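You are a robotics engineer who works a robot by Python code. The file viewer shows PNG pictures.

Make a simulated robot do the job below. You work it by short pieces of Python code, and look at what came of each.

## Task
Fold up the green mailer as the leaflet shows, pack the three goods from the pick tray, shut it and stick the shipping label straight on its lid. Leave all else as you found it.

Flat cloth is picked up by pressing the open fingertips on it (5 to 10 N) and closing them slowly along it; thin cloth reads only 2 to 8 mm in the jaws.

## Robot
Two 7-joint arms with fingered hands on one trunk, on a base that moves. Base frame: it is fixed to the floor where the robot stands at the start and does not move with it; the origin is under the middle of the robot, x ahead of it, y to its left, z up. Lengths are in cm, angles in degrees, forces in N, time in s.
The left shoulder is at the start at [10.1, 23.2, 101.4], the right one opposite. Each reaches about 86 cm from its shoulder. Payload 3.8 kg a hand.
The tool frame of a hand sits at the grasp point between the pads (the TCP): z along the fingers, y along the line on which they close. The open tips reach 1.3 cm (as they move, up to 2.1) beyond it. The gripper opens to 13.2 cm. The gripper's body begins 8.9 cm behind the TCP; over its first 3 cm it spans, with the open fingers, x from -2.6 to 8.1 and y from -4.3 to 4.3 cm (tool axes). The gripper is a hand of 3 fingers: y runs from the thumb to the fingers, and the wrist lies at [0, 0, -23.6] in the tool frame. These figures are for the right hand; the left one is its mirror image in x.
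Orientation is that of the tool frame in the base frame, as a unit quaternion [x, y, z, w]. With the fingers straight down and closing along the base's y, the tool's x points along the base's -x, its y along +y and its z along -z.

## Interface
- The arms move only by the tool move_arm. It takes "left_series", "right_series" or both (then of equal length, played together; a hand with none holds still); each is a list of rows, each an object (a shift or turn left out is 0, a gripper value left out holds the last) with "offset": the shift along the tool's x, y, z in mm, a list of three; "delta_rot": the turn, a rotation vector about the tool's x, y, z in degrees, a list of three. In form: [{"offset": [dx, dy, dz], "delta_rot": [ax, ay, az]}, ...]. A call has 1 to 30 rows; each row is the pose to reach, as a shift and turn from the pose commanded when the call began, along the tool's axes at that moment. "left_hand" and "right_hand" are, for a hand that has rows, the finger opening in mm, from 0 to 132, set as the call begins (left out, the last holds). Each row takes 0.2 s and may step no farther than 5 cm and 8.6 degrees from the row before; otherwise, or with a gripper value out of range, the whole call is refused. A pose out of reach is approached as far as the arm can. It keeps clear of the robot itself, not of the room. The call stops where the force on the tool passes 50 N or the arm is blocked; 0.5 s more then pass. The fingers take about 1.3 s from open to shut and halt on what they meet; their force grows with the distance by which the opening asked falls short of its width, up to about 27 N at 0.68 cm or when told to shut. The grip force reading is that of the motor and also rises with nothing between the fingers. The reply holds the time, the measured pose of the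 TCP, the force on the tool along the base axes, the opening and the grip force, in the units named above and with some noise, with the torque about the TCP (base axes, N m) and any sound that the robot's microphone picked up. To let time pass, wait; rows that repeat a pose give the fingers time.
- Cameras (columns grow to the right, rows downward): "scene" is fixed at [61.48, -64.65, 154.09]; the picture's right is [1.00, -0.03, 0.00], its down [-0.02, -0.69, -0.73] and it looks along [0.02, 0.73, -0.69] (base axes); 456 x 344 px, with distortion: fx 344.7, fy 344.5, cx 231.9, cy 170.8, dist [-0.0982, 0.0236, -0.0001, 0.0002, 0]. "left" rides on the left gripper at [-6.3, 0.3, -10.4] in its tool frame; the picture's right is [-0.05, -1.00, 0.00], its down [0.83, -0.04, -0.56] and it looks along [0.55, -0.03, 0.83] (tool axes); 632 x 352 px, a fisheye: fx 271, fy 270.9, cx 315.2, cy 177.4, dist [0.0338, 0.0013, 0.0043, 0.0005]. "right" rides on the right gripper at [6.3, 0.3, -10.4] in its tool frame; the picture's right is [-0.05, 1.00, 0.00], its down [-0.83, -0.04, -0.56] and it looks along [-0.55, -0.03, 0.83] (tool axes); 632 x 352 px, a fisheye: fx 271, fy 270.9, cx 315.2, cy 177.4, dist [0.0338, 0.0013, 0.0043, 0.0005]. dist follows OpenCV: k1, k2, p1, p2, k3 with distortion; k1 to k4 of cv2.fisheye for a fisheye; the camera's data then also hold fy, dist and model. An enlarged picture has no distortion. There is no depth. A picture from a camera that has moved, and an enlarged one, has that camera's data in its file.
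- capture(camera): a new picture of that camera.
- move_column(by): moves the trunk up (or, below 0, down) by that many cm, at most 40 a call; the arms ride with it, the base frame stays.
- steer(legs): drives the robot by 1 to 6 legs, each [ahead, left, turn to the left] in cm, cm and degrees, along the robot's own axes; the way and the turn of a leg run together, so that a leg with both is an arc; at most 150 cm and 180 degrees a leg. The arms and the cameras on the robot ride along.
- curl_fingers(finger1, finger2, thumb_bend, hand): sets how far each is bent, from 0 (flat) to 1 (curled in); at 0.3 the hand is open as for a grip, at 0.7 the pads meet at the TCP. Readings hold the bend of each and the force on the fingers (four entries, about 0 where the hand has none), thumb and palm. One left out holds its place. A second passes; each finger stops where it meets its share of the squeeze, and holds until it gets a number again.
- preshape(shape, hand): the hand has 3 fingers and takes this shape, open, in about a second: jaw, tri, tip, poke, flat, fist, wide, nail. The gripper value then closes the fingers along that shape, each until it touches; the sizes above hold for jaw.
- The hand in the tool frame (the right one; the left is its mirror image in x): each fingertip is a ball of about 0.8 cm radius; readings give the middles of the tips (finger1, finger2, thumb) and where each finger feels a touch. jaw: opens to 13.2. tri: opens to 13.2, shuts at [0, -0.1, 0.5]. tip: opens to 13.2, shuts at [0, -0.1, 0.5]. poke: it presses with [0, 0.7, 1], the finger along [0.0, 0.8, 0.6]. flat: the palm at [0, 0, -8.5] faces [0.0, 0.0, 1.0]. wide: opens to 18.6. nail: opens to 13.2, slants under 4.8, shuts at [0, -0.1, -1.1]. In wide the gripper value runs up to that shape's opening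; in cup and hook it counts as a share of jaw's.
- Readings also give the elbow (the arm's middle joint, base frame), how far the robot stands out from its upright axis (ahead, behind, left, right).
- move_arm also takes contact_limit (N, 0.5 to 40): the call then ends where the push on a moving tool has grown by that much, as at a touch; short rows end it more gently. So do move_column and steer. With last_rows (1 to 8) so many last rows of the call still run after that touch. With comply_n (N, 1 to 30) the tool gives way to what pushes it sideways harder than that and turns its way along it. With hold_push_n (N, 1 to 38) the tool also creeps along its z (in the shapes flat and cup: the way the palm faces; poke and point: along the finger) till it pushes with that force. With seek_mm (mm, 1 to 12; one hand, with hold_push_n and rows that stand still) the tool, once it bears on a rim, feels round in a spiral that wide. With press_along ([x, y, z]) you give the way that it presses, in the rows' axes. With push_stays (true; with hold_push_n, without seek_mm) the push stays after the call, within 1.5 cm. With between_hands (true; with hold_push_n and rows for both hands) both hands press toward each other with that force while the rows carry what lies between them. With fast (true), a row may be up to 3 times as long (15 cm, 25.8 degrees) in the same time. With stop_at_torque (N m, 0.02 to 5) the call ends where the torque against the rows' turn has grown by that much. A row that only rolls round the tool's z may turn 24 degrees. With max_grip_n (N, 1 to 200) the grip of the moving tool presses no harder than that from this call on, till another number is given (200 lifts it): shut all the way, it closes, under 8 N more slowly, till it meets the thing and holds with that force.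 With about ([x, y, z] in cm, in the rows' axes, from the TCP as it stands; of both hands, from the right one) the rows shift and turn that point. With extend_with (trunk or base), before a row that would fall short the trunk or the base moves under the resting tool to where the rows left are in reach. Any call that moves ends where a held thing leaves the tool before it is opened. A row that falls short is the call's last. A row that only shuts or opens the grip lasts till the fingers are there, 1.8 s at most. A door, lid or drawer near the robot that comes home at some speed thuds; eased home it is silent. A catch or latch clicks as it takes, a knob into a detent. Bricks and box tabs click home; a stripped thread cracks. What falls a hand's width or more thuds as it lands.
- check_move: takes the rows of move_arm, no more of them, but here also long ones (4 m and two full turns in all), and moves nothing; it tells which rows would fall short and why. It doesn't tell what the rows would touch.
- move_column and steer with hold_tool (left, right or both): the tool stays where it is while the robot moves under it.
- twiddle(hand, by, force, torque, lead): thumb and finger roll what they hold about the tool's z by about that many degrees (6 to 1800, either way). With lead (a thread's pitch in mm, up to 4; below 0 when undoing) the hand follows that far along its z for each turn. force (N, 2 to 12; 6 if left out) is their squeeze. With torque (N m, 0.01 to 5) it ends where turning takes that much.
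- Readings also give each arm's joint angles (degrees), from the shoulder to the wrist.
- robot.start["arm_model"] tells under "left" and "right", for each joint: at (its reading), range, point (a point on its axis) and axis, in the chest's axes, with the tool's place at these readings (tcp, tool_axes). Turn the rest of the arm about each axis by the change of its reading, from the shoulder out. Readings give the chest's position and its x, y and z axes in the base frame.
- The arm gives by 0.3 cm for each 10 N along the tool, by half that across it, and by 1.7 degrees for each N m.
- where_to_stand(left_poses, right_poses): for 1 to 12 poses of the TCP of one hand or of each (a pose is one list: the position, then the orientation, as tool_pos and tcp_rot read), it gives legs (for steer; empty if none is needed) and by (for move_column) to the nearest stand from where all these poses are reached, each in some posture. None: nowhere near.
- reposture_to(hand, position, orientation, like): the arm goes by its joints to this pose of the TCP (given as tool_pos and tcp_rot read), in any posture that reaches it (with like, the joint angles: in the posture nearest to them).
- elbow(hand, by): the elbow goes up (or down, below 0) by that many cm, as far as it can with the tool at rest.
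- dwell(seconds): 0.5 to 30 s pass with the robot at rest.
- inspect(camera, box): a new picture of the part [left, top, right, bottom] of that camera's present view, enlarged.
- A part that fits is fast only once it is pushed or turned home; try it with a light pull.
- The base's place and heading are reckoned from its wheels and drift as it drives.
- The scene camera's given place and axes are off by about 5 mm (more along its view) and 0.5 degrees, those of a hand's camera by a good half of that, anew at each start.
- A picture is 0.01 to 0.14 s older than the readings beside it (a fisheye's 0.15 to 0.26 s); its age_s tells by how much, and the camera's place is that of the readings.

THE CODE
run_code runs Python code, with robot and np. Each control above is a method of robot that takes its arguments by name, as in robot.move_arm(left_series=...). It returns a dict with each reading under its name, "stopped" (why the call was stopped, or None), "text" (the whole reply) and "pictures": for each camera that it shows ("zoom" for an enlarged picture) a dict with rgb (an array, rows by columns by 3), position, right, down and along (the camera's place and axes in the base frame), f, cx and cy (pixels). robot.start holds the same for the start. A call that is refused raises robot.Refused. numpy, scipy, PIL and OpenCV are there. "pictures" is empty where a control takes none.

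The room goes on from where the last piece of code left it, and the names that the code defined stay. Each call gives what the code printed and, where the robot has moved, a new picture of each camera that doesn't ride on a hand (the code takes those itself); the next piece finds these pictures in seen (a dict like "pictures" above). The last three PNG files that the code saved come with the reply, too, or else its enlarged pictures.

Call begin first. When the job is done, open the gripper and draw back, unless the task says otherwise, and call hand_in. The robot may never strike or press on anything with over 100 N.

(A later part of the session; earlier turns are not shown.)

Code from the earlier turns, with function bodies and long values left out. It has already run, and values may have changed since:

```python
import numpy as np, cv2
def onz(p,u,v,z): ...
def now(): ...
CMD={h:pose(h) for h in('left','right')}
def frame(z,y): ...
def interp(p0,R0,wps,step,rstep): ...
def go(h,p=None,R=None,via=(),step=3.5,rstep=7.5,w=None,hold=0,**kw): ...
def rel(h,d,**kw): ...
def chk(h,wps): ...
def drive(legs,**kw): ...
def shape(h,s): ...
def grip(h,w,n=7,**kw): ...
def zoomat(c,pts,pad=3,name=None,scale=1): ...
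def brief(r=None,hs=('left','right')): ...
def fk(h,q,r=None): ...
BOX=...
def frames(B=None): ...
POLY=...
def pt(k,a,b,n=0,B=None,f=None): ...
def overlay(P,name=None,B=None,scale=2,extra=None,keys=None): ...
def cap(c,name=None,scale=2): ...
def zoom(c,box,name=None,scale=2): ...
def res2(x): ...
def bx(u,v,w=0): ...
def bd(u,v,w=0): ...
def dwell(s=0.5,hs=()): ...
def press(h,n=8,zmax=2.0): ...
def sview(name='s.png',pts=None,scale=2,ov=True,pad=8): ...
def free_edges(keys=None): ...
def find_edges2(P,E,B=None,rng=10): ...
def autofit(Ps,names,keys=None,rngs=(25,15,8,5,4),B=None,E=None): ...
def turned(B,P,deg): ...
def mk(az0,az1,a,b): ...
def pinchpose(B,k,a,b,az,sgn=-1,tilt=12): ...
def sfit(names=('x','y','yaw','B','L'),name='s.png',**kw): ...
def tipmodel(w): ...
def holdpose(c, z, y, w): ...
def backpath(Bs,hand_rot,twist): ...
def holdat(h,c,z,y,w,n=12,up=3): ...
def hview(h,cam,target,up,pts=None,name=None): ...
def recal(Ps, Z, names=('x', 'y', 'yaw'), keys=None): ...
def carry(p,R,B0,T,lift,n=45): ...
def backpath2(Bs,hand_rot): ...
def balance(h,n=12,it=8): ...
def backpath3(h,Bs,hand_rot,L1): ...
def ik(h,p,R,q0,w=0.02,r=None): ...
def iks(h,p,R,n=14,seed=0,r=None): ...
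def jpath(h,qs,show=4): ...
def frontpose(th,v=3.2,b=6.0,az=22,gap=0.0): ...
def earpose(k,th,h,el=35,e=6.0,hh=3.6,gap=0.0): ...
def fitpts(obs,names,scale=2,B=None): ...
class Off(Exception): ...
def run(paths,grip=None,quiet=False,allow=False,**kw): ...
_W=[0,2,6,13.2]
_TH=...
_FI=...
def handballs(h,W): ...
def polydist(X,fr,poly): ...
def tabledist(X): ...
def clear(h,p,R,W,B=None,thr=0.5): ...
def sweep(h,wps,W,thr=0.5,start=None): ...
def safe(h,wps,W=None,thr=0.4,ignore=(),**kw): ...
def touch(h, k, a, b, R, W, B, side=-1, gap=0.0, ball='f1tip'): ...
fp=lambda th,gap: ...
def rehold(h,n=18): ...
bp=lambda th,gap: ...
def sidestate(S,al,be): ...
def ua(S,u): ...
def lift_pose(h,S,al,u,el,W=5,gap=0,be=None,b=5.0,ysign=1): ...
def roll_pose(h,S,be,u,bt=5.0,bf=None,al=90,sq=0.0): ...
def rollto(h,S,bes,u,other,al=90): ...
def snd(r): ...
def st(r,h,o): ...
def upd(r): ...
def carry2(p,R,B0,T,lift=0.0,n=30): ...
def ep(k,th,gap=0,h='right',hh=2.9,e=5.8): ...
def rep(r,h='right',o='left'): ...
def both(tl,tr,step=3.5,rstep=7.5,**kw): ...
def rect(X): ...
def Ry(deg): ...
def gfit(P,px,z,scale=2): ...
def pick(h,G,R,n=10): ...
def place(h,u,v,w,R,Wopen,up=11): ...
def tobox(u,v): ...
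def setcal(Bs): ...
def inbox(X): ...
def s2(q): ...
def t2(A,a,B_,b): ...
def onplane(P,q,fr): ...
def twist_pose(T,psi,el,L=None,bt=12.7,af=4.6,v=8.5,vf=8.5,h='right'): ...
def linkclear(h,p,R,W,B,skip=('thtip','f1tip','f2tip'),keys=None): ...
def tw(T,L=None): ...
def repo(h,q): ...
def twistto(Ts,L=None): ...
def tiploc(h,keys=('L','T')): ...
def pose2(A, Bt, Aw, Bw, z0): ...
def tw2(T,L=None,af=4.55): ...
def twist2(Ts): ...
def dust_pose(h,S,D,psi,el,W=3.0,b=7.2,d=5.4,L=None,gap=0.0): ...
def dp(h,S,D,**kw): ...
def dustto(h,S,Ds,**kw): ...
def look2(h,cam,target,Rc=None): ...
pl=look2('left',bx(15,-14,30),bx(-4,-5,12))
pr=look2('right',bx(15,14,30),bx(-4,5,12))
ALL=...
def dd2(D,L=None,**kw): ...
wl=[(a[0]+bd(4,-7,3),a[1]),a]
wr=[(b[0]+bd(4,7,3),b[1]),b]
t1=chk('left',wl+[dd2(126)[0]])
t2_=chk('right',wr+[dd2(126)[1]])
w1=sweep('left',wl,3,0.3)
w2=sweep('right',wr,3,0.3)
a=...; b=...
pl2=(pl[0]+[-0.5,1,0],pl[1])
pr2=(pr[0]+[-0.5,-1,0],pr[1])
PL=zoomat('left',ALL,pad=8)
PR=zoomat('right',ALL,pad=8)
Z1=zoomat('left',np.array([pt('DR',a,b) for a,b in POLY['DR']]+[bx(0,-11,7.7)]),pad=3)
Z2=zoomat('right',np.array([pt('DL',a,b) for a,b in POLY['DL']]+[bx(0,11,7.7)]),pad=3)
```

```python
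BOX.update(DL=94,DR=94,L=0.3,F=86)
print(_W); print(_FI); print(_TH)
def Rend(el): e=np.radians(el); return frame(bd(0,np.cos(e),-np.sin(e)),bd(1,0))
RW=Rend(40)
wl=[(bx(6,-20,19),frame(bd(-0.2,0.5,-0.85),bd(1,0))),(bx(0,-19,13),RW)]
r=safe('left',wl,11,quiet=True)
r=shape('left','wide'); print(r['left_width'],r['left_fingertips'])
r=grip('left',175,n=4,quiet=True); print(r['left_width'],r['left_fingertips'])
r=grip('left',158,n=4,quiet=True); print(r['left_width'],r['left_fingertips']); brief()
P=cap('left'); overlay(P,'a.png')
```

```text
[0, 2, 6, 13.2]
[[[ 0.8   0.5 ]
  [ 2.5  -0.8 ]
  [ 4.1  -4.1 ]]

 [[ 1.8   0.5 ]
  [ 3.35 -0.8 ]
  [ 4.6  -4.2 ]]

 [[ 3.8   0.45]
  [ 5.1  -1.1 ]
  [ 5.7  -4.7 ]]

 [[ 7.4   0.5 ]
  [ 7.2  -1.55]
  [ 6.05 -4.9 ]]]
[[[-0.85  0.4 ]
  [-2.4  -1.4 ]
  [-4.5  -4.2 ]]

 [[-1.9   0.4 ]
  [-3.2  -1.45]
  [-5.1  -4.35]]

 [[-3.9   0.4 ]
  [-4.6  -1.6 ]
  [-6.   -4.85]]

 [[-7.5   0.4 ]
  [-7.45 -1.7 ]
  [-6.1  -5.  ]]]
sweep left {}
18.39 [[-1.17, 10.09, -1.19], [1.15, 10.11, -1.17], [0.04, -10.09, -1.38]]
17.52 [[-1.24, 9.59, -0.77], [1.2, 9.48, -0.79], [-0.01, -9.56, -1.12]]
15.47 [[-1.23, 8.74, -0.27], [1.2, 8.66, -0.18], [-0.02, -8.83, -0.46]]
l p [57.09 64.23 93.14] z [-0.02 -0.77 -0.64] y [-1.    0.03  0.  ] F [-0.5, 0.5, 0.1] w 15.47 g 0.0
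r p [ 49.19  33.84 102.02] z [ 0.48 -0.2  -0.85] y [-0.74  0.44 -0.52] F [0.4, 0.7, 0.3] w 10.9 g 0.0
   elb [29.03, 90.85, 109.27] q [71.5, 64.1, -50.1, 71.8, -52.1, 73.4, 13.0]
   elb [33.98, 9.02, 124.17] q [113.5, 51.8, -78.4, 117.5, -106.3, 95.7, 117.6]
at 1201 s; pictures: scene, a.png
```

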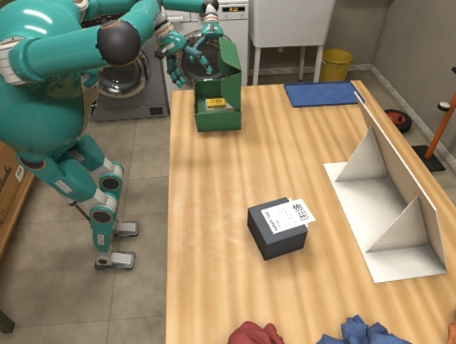

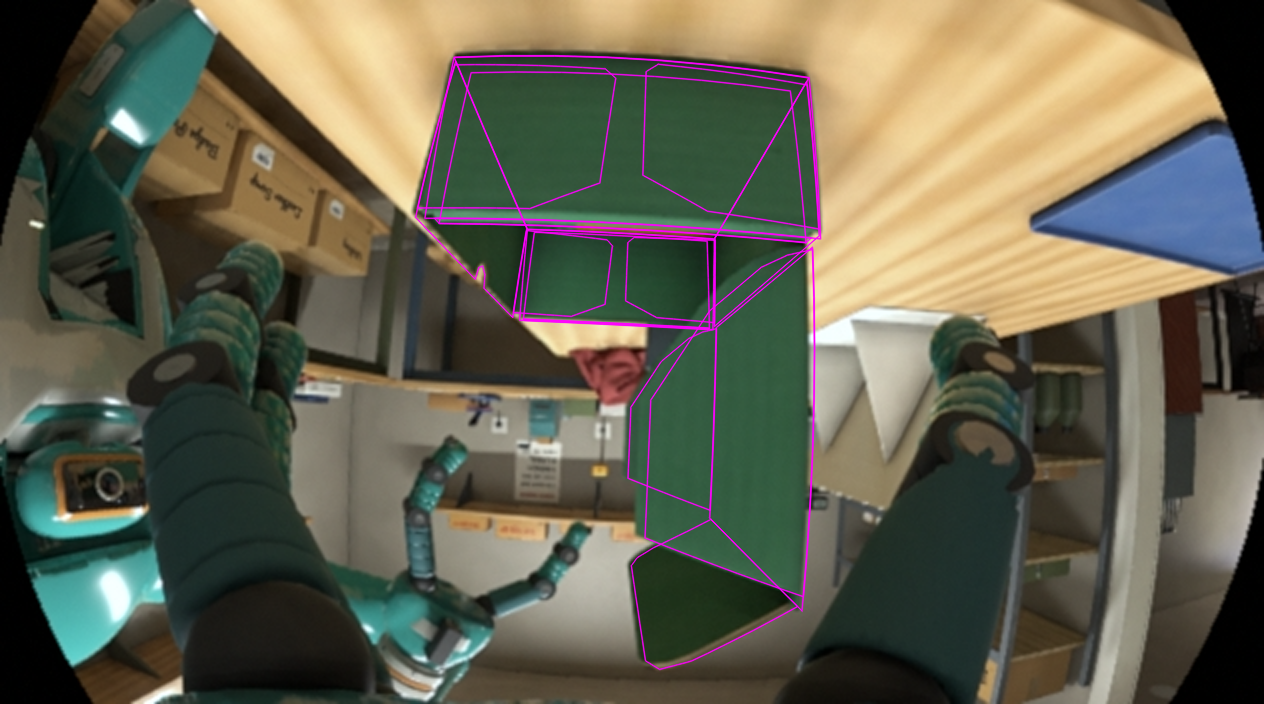

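```python
r=shape('left','jaw'); r=grip('left',12,n=6,quiet=True); print(r['left_width'])
zB=np.array(bd(0.33,0.62,-0.71)); zB/=np.linalg.norm(zB)
xB=np.array(bd(1,0)); xB=xB-zB*(xB@zB); yB=np.cross(zB,xB/np.linalg.norm(xB)); RBK=frame(zB,yB)
print(RBK.apply([1,0,0]),RBK.apply([0,1,0]))
H_,nm=handballs('left',1.2); print([(n,H_[i,:3]) for i,n in enumerate(nm) if 'tip' in n])
PBK,_=touch('left','B',-5.5,3.2,RBK,1.2,BOX,gap=0.15,ball='f2tip'); print(PBK,clear('left',PBK,RBK,1.2,thr=1.5),linkclear('left',PBK,RBK,1.2,BOX))
def close_pose(th,T,a,W=6.0,tilt=None,v=-1.5):
    B={**BOX,'T':T,'L':th+90-BOX['B']}; f=frames(B); D=W+1.7
    fc=pt('T',v,a,-0.96,f=f)
    if tilt is None:
        bb=np.linspace(3,14.9,240); TH=np.array([pt('L',v,b,-0.96,f=f) for b in bb]); i=np.argmin(abs(np.linalg.norm(TH-fc,axis=1)-D)); y=(fc-TH[i])/np.linalg.norm(fc-TH[i])
    else: y=np.array(bd(np.cos(np.radians(tilt)),0,-np.sin(np.radians(tilt))))
    z=np.cross(y,bd(0,1)); z=z if z[2]<0 else -z; R=frame(z,y)
    return fc-R.apply([0,W/2+0.8,0.47]),R,B,np.degrees(-np.arcsin(y[2]))
SEQ=[(0,62,5.4,15),(10,67,5.3,12),(20,72,5.2,9),(30,75,5.1,6),(40,77,5.0,3),(47,80,4.9,None),(53,85,4.8,None),(58,92,4.75,None),(61,97,4.7,None),(64,98,4.7,None),(68,98,4.6,None)]
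for th,T,a,t in SEQ:
    p,R,B,tl=close_pose(th,T,a,tilt=t); f=frames(B); print(th,T,p.round(1),round(tl),'tip',inbox(pt('T',0,6.86,f=f)),clear('right',p,R,6,B=B,thr=0.6))
print(inbox(pt('F',3,7.55)))
print(robot.where_to_stand(left_poses=[[float(x) for x in list(PBK)+list(RBK.as_quat())]],right_poses=[[float(x) for x in list(close_pose(th,T,a,tilt=t)[0])+list(close_pose(th,T,a,tilt=t)[1].as_quat())] for th,T,a,t in SEQ[::3]+SEQ[-1:]])['text'])
```

```text
1.17
[-0.94  0.24  0.25] [ 0.02  0.75 -0.66]
[('f1tip', array([-1.2,  1.4,  0.5])), ('f2tip', array([1.2, 1.4, 0.5])), ('thtip', array([-0.  , -1.48,  0.4 ]))]
[66.85 49.39 84.27] {'B': (0.1, 'f2tip')} (0.36, 'B', 'f20')
0 62 [ 63.6  46.5 107.5] 15 tip [-1.79 -0.   25.82] {'T': (0.0, 'f2tip')}
10 67 [ 60.5  46.6 105.9] 12 tip [ 1.43 -0.   23.92] {'T': (0.0, 'f1tip')}
20 72 [ 57.7  46.6 103.6] 9 tip [ 4.11 -0.   21.46] {'T': (0.0, 'f1tip')}
30 75 [ 55.5  46.7 101.2] 6 tip [ 6.24 -0.   18.83] {'T': (0.0, 'f2tip')}
40 77 [53.7 46.8 98.5] 3 tip [ 7.86 -0.   15.99] {'L': (0.6, 'thtip'), 'T': (0.0, 'f1tip')}
47 80 [52.8 46.8 96.5] 4 tip [ 8.54 -0.   13.73] {'L': (0.1, 'thtip'), 'T': (0.0, 'f1tip')}
53 85 [52.2 46.8 95. ] 10 tip [ 8.66 -0.   11.56] {'L': (0.0, 'thtip'), 'T': (0.0, 'f2tip')}
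58 92 [52.1 46.8 93.6] 16 tip [8.24 0.   9.65] {'L': (0.0, 'thtip'), 'T': (0.0, 'f1tip')}
61 97 [52.1 46.8 92.7] 19 tip [ 7.77 -0.    8.55] {'L': (0.0, 'thtip'), 'T': (0.0, 'f1tip')}
64 98 [52.  46.8 92. ] 22 tip [ 7.68 -0.    7.7 ] {'L': (0.0, 'thtip'), 'T': (0.0, 'f2tip')}
68 98 [51.8 46.8 91.2] 25 tip [ 7.65 -0.    6.61] {'F': (0.6, 'f2tip'), 'L': (0.1, 'thtip'), 'T': (0.0, 'f1tip')}
[ 8.31 -3.    7.53]
legs: [[52.5, 52.5, 0.0], [0.0, 0.0, -30.0]]
by: -10.0
at 1205 s; pictures: scene
```

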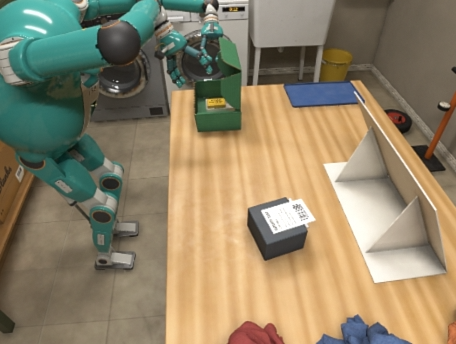

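```python
def Rback(a,el):
    e=np.radians(el); z=np.array(bd(a,np.cos(e),-np.sin(e))); z/=np.linalg.norm(z); x=np.array(bd(1,0)); x=x-z*(x@z); return frame(z,np.cross(z,x/np.linalg.norm(x)))
r0=now(); print('shoulders',fk('left',r0['left_joint angles'])[2][1],fk('right',r0['right_joint angles'])[2][1],r0['trunk travel left (down, up)'])
for a,el in [(0.15,45),(0.1,55),(0.05,45)]:
    RBK=Rback(a,el); PBK,_=touch('left','B',-9.0,3.4,RBK,1.2,BOX,gap=0.15,ball='f2tip'); print(a,el,PBK,clear('left',PBK,RBK,1.2,thr=1.0),'wrist',PBK+RBK.apply([0,0,-23.6]))
    chk('left',[(PBK+bd(-2,-6,5),RBK),(PBK,RBK)])
CP=[close_pose(th,T,a,tilt=t,v=-5)[:2] for th,T,a,t in SEQ]
chk('right',[(CP[0][0]+[-8,-6,4],CP[0][1]),(CP[0][0]+[0,0,2],CP[0][1])]+CP)
```

```text
shoulders [  5.98  68.88 114.93] [  5.05  21.56 116.29] [-44.4, 3.8]
0.15 45 [66.92 53.13 84.7 ] {'B': (0.1, 'f2tip'), 'BR': (0.2, 'f21'), 'SR': (0.3, 'f21'), 'IR': (0.8, 'f21')} wrist [ 70.88  69.53 101.21]
left hand would fall short: row 1, 2 (row 1: the arm is stretched; short by 5.6 cm and 37.0 degrees; the last pose is in reach with the trunk moved by -10.0 cm; with extend_with the robot looks for a place from which the rows are in reach)
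left fingertips at the last pose, as now bent (base frame): [[67.9, 53.7, 83.2], [65.6, 54.0, 83.5], [66.7, 51.8, 85.5]]
0.1 55 [66.9  52.96 84.6 ] {'B': (0.1, 'f2tip'), 'BR': (0.2, 'f21'), 'SR': (0.2, 'f21'), 'IR': (0.8, 'f21')} wrist [ 69.62  66.36 103.84]
left hand would fall short: row 1, 2 (row 1: the arm is stretched; short by 5.1 cm and 33.0 degrees; the last pose is in reach with the trunk moved by -5.0 cm; with extend_with the robot looks for a place from which the rows are in reach)
left fingertips at the last pose, as now bent (base frame): [[68.0, 53.8, 83.3], [65.6, 54.0, 83.5], [66.7, 51.6, 85.1]]
0.05 45 [66.94 53.21 84.79] {'B': (0.1, 'f21'), 'BR': (0.2, 'f21'), 'SR': (0.2, 'f21'), 'IR': (0.8, 'f21')} wrist [ 68.58  69.84 101.46]
left hand would fall short: row 1, 2 (row 1: the arm is stretched; short by 3.9 cm and 24.0 degrees; the last pose is in reach with the trunk moved by -15.0 cm; with extend_with the robot looks for a place from which the rows are in reach)
left fingertips at the last pose, as now bent (base frame): [[68.0, 53.8, 83.4], [65.6, 54.0, 83.5], [66.8, 51.9, 85.6]]
every row is in reach
right fingertips at the last pose, as now bent (base frame): [[46.5, 49.3, 88.2], [46.6, 51.7, 88.0], [57.9, 50.1, 93.6]]
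at 1205 s; pictures: scene
```

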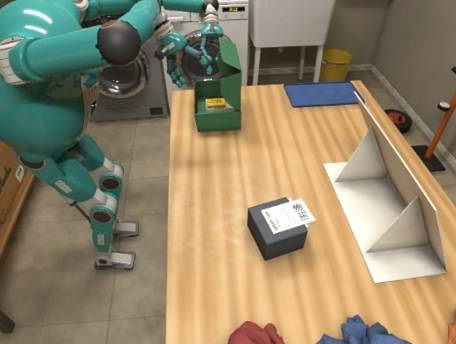

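```python
Rc=CP[0][1]
r=safe('right',[(np.array([40,38,104.]),Rc)],6,quiet=True,w=60)
r=drive([[10,0,0]]); brief()
PL=cap('left'); overlay(PL,'a.png'); PR=cap('right'); overlay(PR,'b.png')
```

```text
sweep right {}
[9.6, 45.17, -1.4] None [62.5, 28.0, 53.5, 41.5]
l p [66.85 64.14 93.11] z [-0.02 -0.76 -0.64] y [-1.    0.02  0.  ] F [-0.5, 0.7, -0.3] w 1.17 g 0.0
r p [ 50.02  37.85 104.3 ] z [ 0.26 -0.01 -0.97] y [-0.97  0.03 -0.26] F [-0.2, -0.4, 0.3] w 5.98 g 0.0
   elb [38.96, 90.61, 109.37] q [71.6, 64.3, -50.0, 72.0, -52.1, 73.5, 13.2]
   elb [42.89, 8.26, 125.7] q [115.6, 53.2, -69.9, 122.3, -85.4, 92.4, 95.5]
at 1208 s; pictures: scene, a.png, b.png
```

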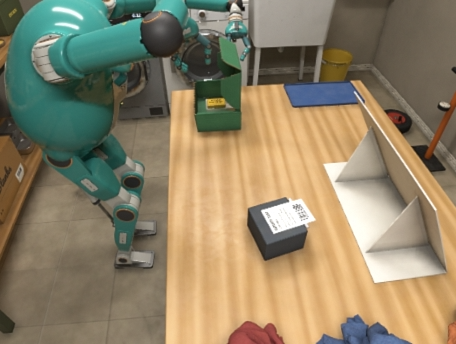

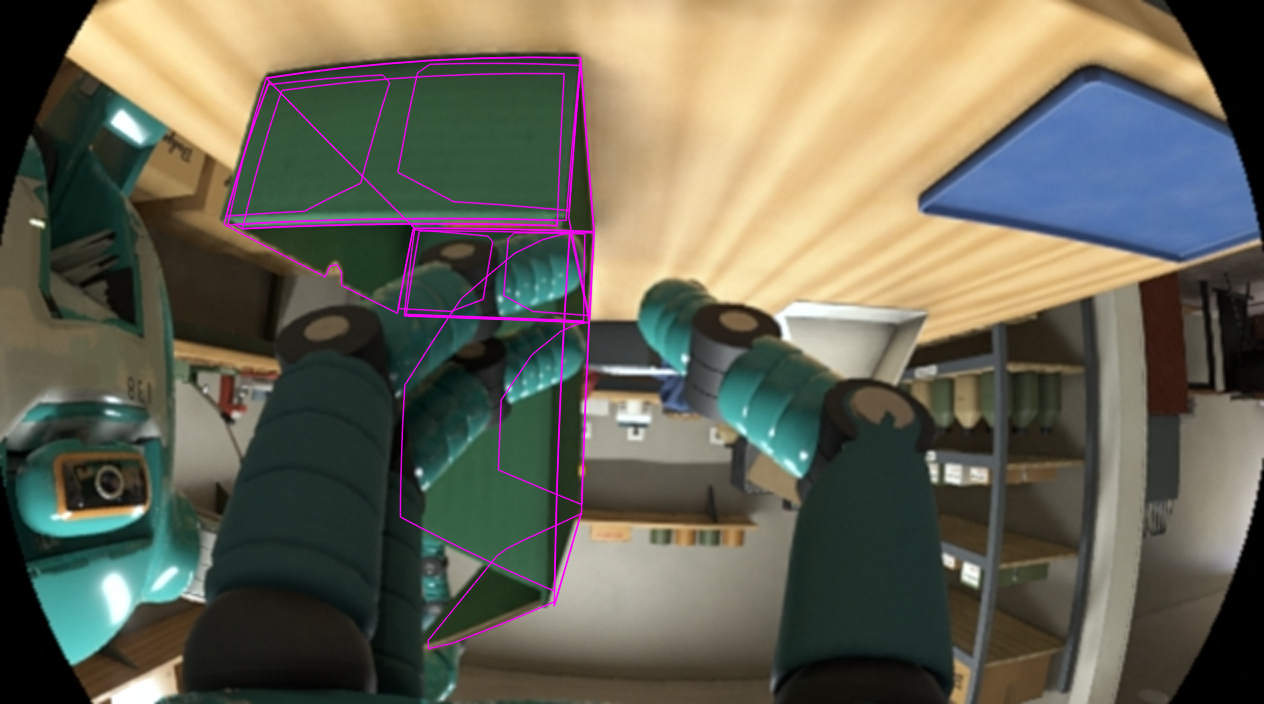

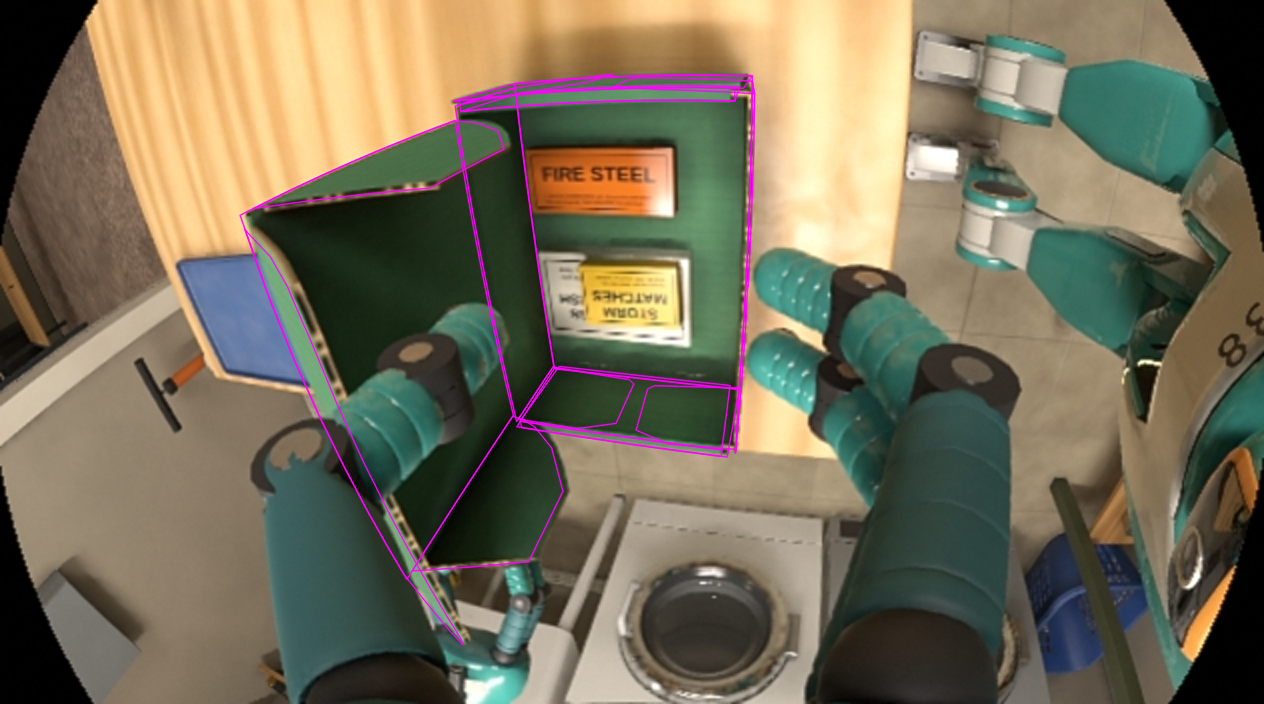

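```python
RBK=Rback(0.1,50); PBK,_=touch('left','B',-9.0,3.4,RBK,1.2,BOX,gap=0.1,ball='f2tip')
wl=[(PBK+bd(-1.5,-6,6),RBK),(PBK+bd(-0.8,0,0),RBK)]
r=safe('left',wl,1.2,quiet=True); brief(r,['left'])
r=go('left',PBK,RBK,step=0.2,quiet=True); rep(r,'left','right')
wr=[(np.array([52,42,109.5]),Rc),(CP[0][0]+[0,0,2],Rc)]
t=chk('right',wr+CP)
if 'every row' in t['text']:
    r=safe('right',wr,6,quiet=True); dwell(0.5); brief()
PL=cap('left'); overlay(PL,'a.png'); PR=cap('right'); overlay(PR,'b.png')
```

```text
sweep left {}
l p [67.68 52.86 84.48] z [-0.12 -0.63 -0.76] y [ 0.02  0.77 -0.64] F [-0.3, -0.1, -0.5] w 1.17 g 0.1
   elb [43.97, 81.15, 104.26] q [74.9, 43.2, -50.4, 62.9, -73.0, 75.4, -67.5]
1.17 [0.0, 0.1, 0.1, 0.0, 0.1, 0.1] [-0.2, -0.2, 0.7] other [0.2, 0.5, 0.2] None []
every row is in reach
right fingertips at the last pose, as now bent (base frame): [[48.5, 49.3, 89.0], [48.6, 51.7, 89.0], [55.5, 50.3, 92.4]]
sweep right {}
l p [67.   52.92 84.53] z [-0.12 -0.63 -0.76] y [ 0.02  0.77 -0.64] F [0.4, 0.7, 1.0] w 1.17 g 0.0
r p [ 63.37  50.26 109.39] z [ 0.26 -0.   -0.97] y [-0.97  0.03 -0.26] F [0.3, 0.0, 0.7] w 5.98 g 0.1
   elb [43.13, 82.18, 104.53] q [73.8, 44.5, -50.3, 66.0, -73.2, 74.6, -66.1]
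   elb [45.66, 23.03, 126.62] q [123.6, 27.3, -72.2, 71.9, -87.9, 94.4, 71.6]
at 1215 s; pictures: scene, a.png, b.png
```

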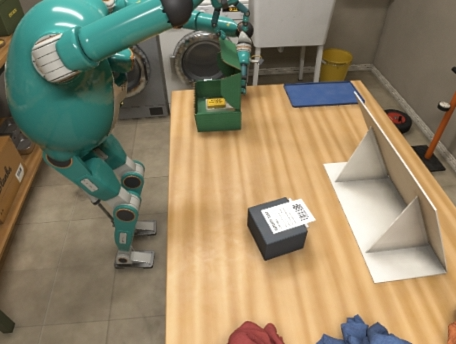

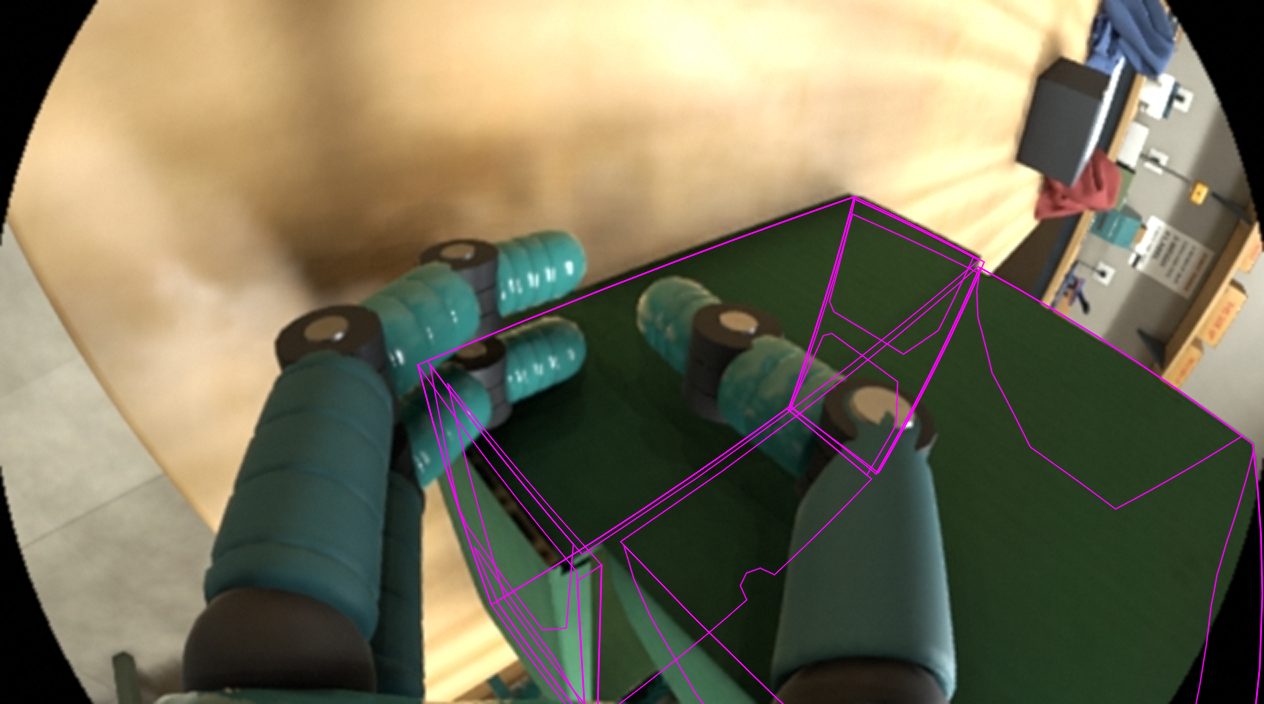

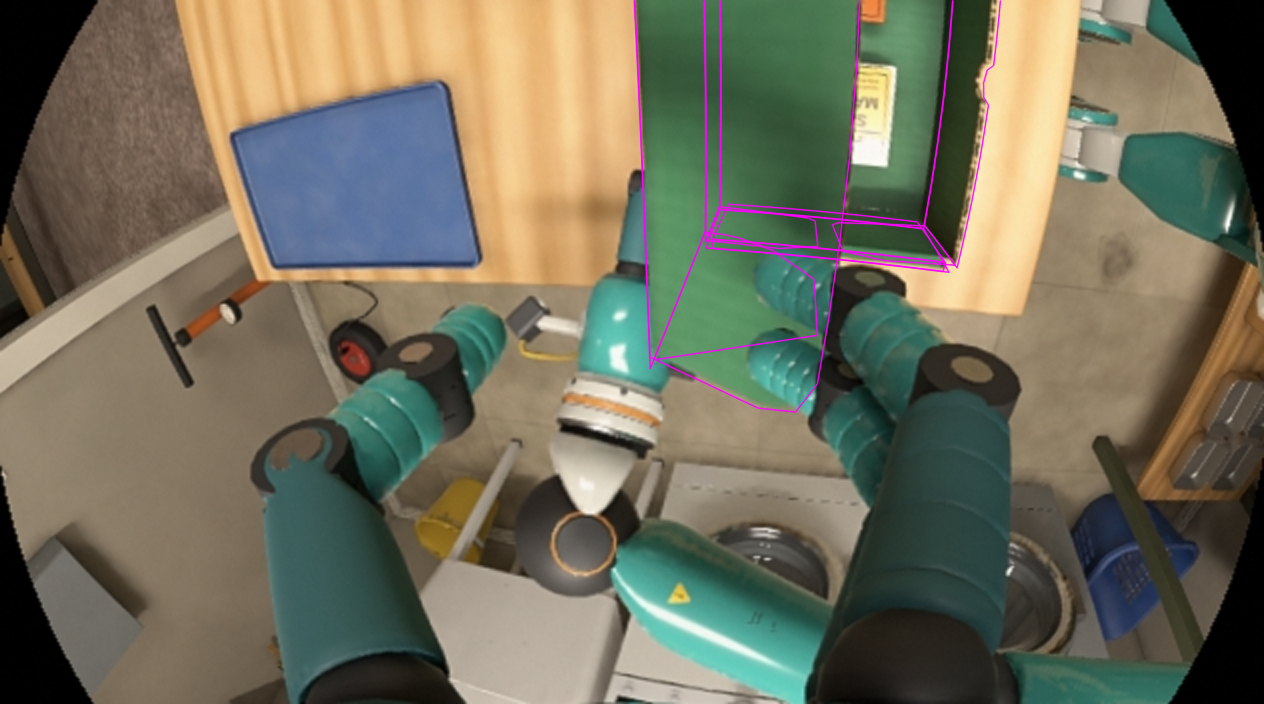

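```python
def closeto(S,v=-5):
    for th,T,a,t in S:
        p,R,B,tl=close_pose(th,T,a,tilt=t,v=v); ps=interp(*CMD['right'],[(p,R)],0.5,3.0); r=run({'right':ps+[ps[-1]]},quiet=True,allow=True)
        print(th,T,end=' '); rep(r); BOX.update(T=T,L=B['L'])
        if r['stopped']: break
closeto(SEQ[:4])
PR=cap('right'); overlay(PR,'a.png'); Z=sview('b.png')
```

```text
0 62 5.98 [0.0, 0.0, 0.1, 0.0, 0.0, 0.0] [0.8, 0.1, 0.0] other [0.1, 0.7, -0.1] None []
10 67 5.9 [0.9, 0.0, 0.0, 0.1, 0.1, 0.0] [0.3, -0.6, 0.8] other [-0.6, 0.5, 0.3] None []
20 72 5.95 [1.4, 0.0, 0.1, 0.0, 0.0, 0.0] [0.6, 0.0, 1.3] other [0.5, 0.3, 0.4] None []
30 75 6.04 [1.4, 0.3, 0.0, 0.1, 0.1, 0.0] [0.4, -0.4, 1.9] other [-0.1, -0.4, 1.3] None []
at 1222 s; pictures: scene, a.png, b.png
```

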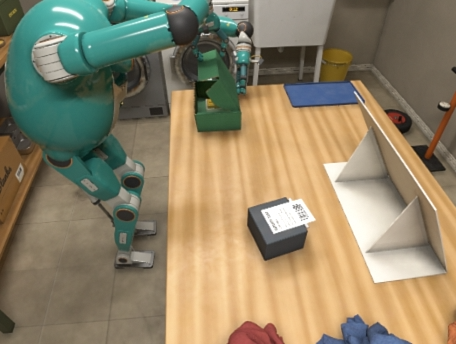

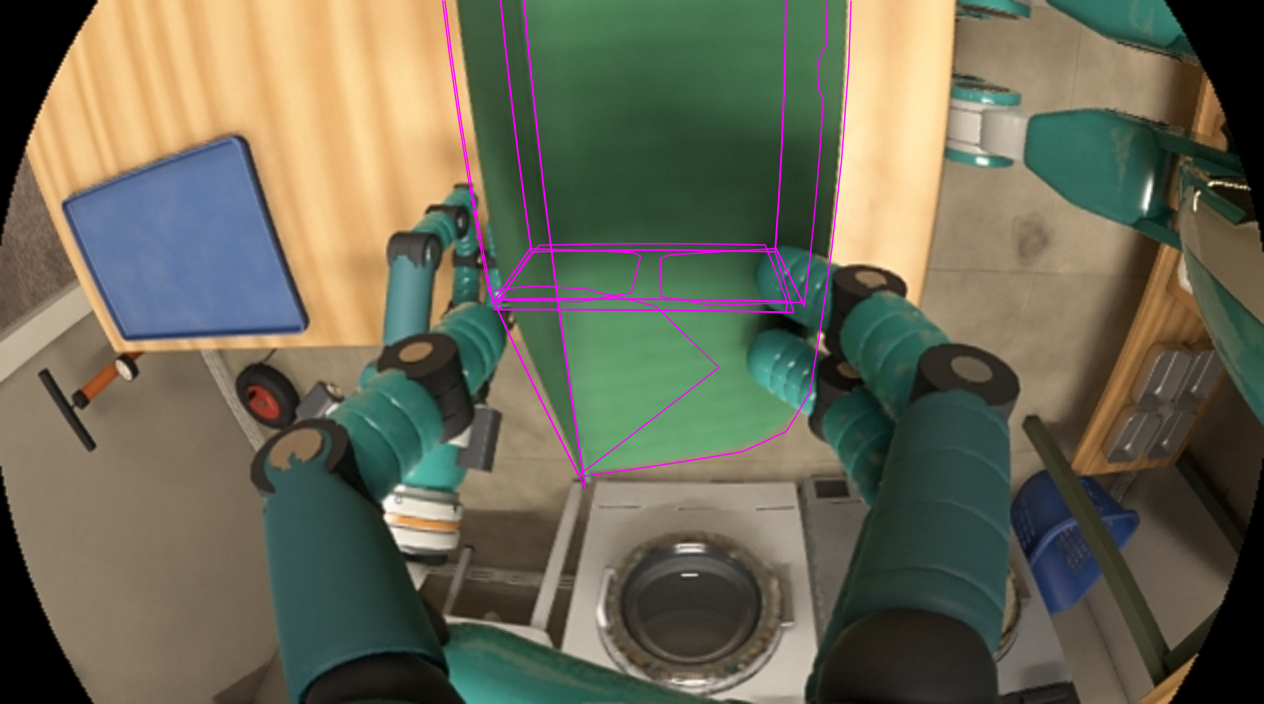

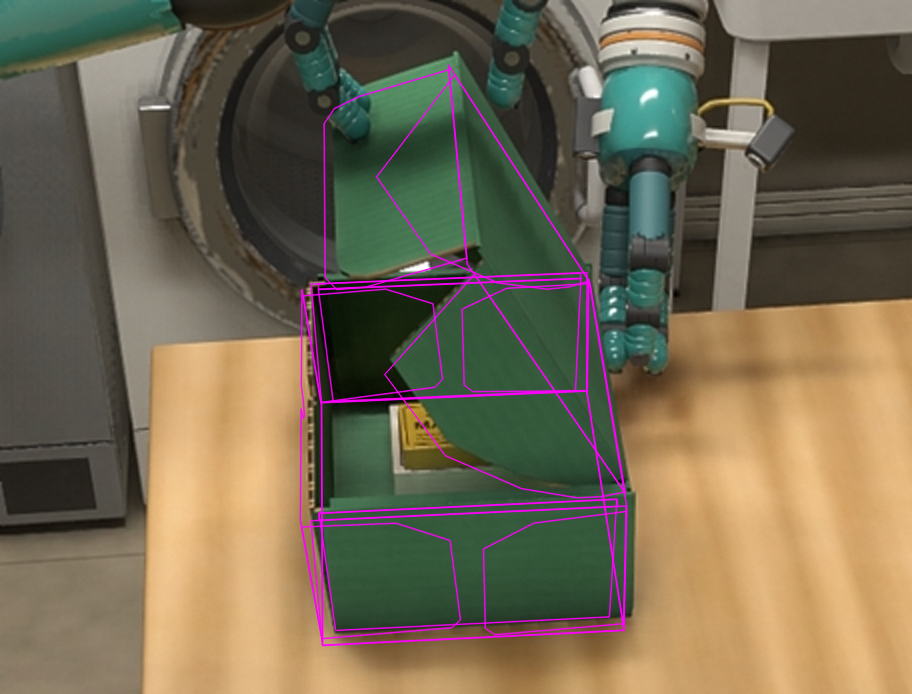

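```python
closeto(SEQ[4:8])
PR=cap('right'); overlay(PR,'a.png'); Z=sview('b.png',ov=False)
PL=cap('left'); overlay(PL,'c.png')
```

```text
40 77 6.02 [1.1, 0.1, 0.0, 0.0, 1.0, 0.0] [0.0, 0.0, 2.8] other [-0.4, -0.2, 0.8] None []
47 80 6.05 [1.1, 0.9, 0.1, 0.0, 1.4, 0.1] [-1.1, -0.3, 1.9] other [-0.3, 0.2, 0.5] None []
53 85 5.93 [1.3, 1.0, 0.0, 0.0, 1.7, 0.0] [-1.3, -0.3, 3.0] other [0.1, 0.1, 0.4] None []
58 92 6.01 [0.5, 1.9, 0.0, 0.1, 0.7, 0.0] [-2.3, 0.5, 1.9] other [0.4, 0.2, 0.4] None []
at 1228 s; pictures: scene, a.png, b.png, c.png
```

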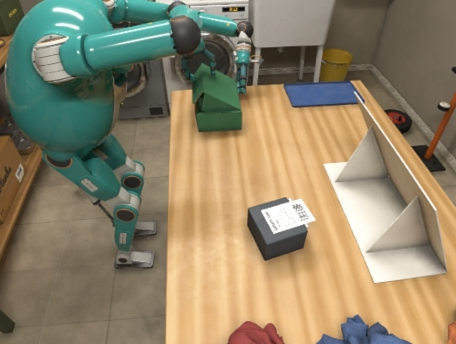

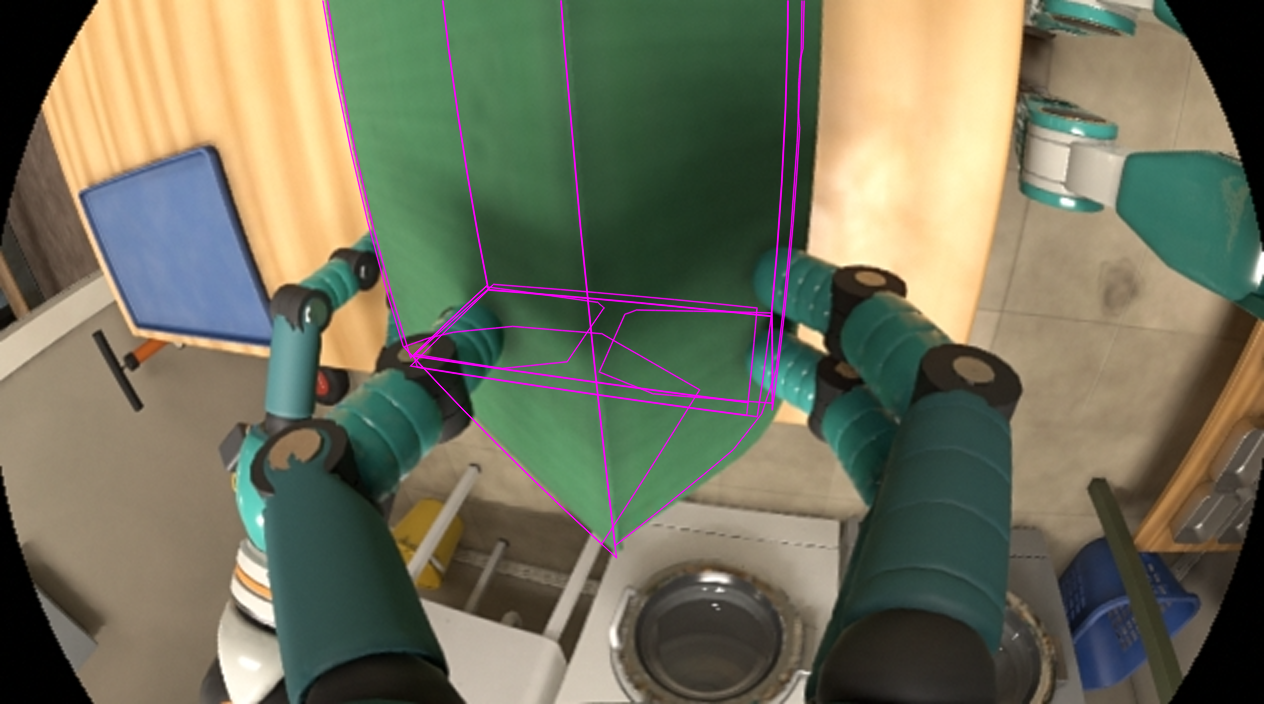

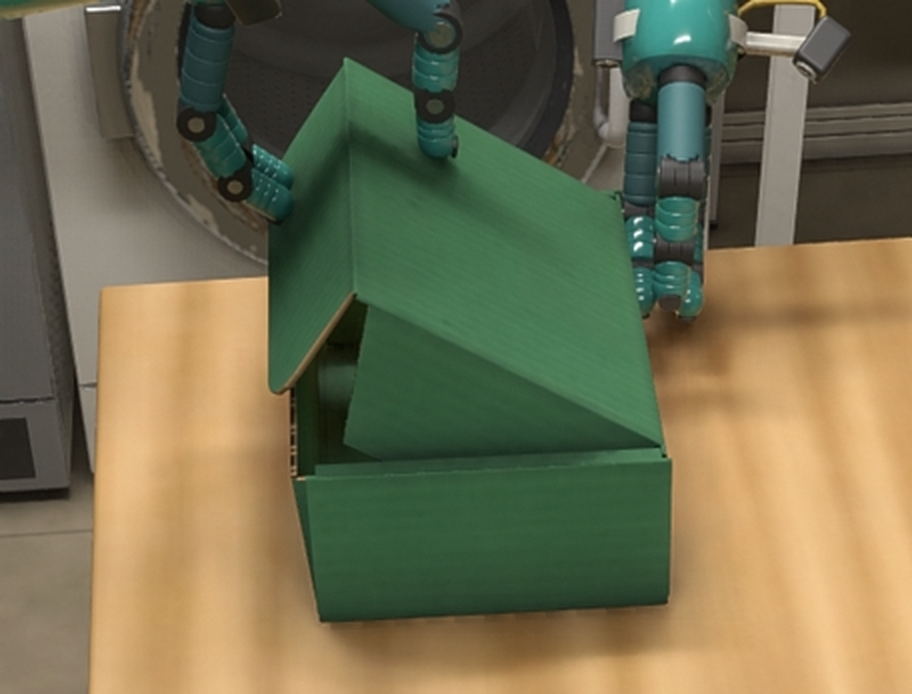

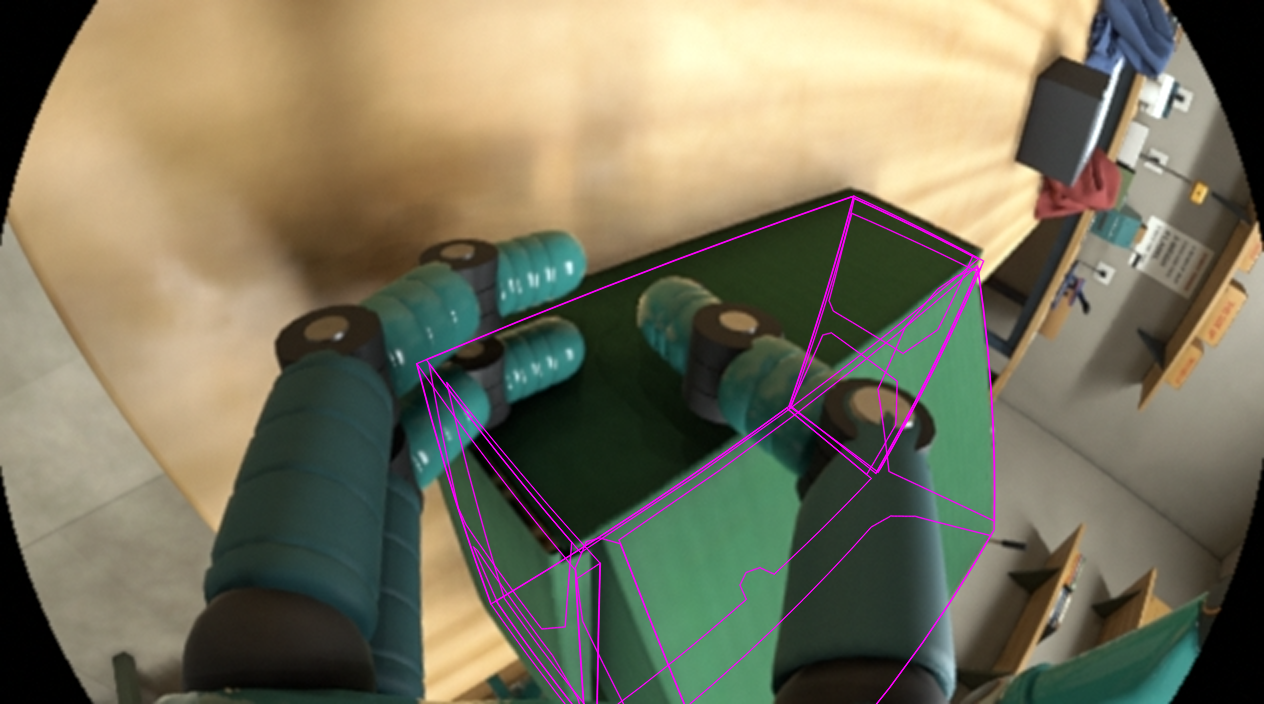

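```python
for k in range(3):
    r=rel('left',bd(0.08,0),step=0.08,hold=1,quiet=True)
    if max(r['left_finger forces'])>0.4: break
rep(r,'left','right')
closeto([(58,98,4.7,None),(58.5,103,4.65,None)])
def front(name='b.png'): return zoomat('scene',np.array([bx(u,v,w) for u in (2,11) for v in (-11,11.6) for w in (6,14)]),pad=1,name=name)
Z=front()
PR=cap('right'); overlay(PR,'a.png')
```

```text
1.23 [0.0, 2.0, 0.1, 0.0, 0.0, 0.0] [1.9, -0.6, 0.2] other [-1.5, 0.4, 2.2] None []
58 98 6.04 [2.0, 1.3, 0.1, 0.0, 0.1, 0.0] [-2.8, 0.7, 1.5] other [3.5, -0.4, 0.2] None []
58.5 103 6.1 [1.5, 2.0, 0.0, 0.0, 0.7, 0.0] [-2.1, -0.6, 2.6] other [1.6, 0.4, 0.4] None []
at 1230 s; pictures: scene, b.png, a.png
```

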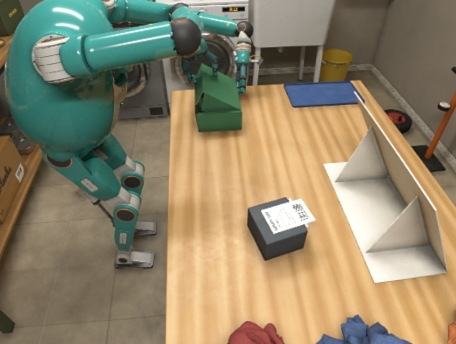

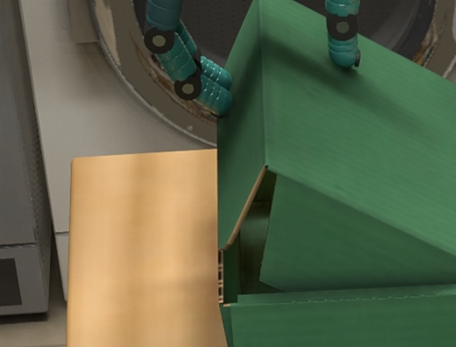

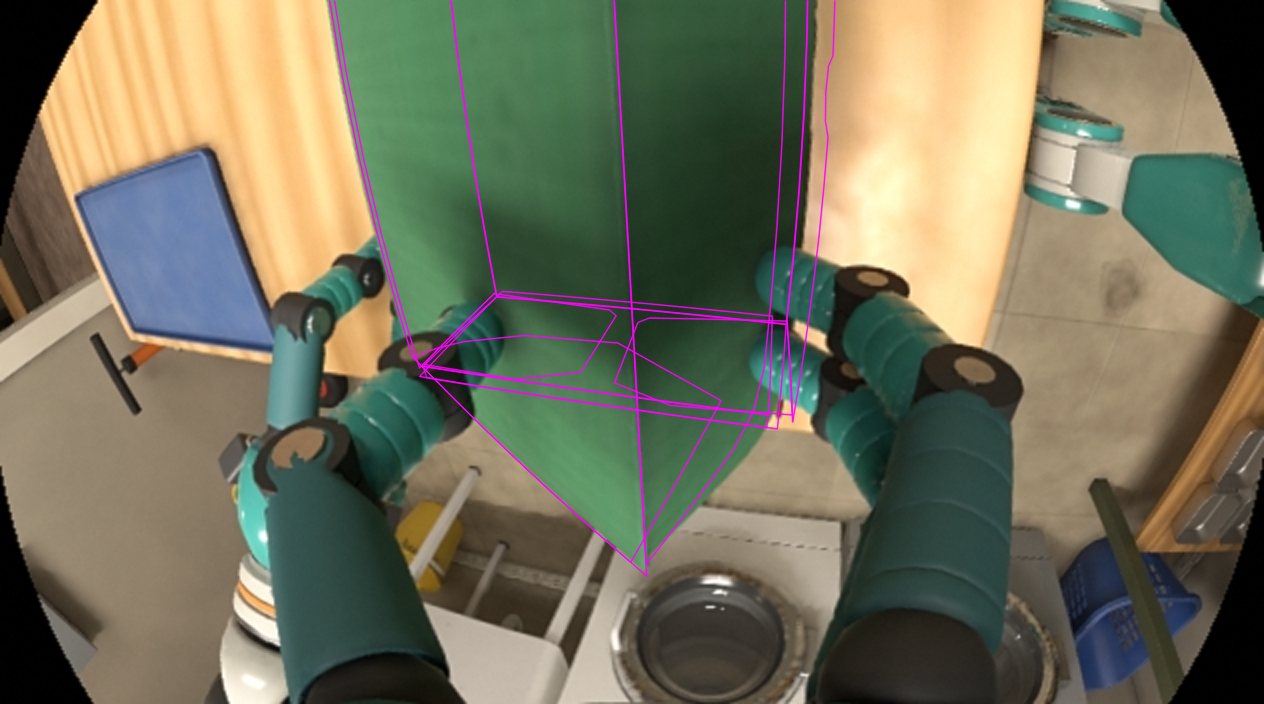

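```python
def front(name='b.png'): return zoomat('scene',np.array([bx(u,v,w) for u in (2,11) for v in (-11,11.6) for w in (6,14)]),pad=1,name=name,scale=2)
closeto([(59.5,107,4.6,None),(61.5,107,4.55,None)])
Z=front()
PR=cap('right','a.png')
Z=zoom('right',[370,0,450,120],'c.png')
```

```text
59.5 107 5.97 [1.8, 1.8, 0.0, 0.1, 0.3, 0.0] [-3.1, -0.1, 1.7] other [2.3, -0.6, 0.3] None []
61.5 107 5.97 [1.8, 1.2, 0.0, 0.1, 0.9, 0.0] [-2.9, 0.4, 1.3] other [2.4, -0.4, -0.2] None []
at 1232 s; pictures: scene, b.png, a.png, c.png
```

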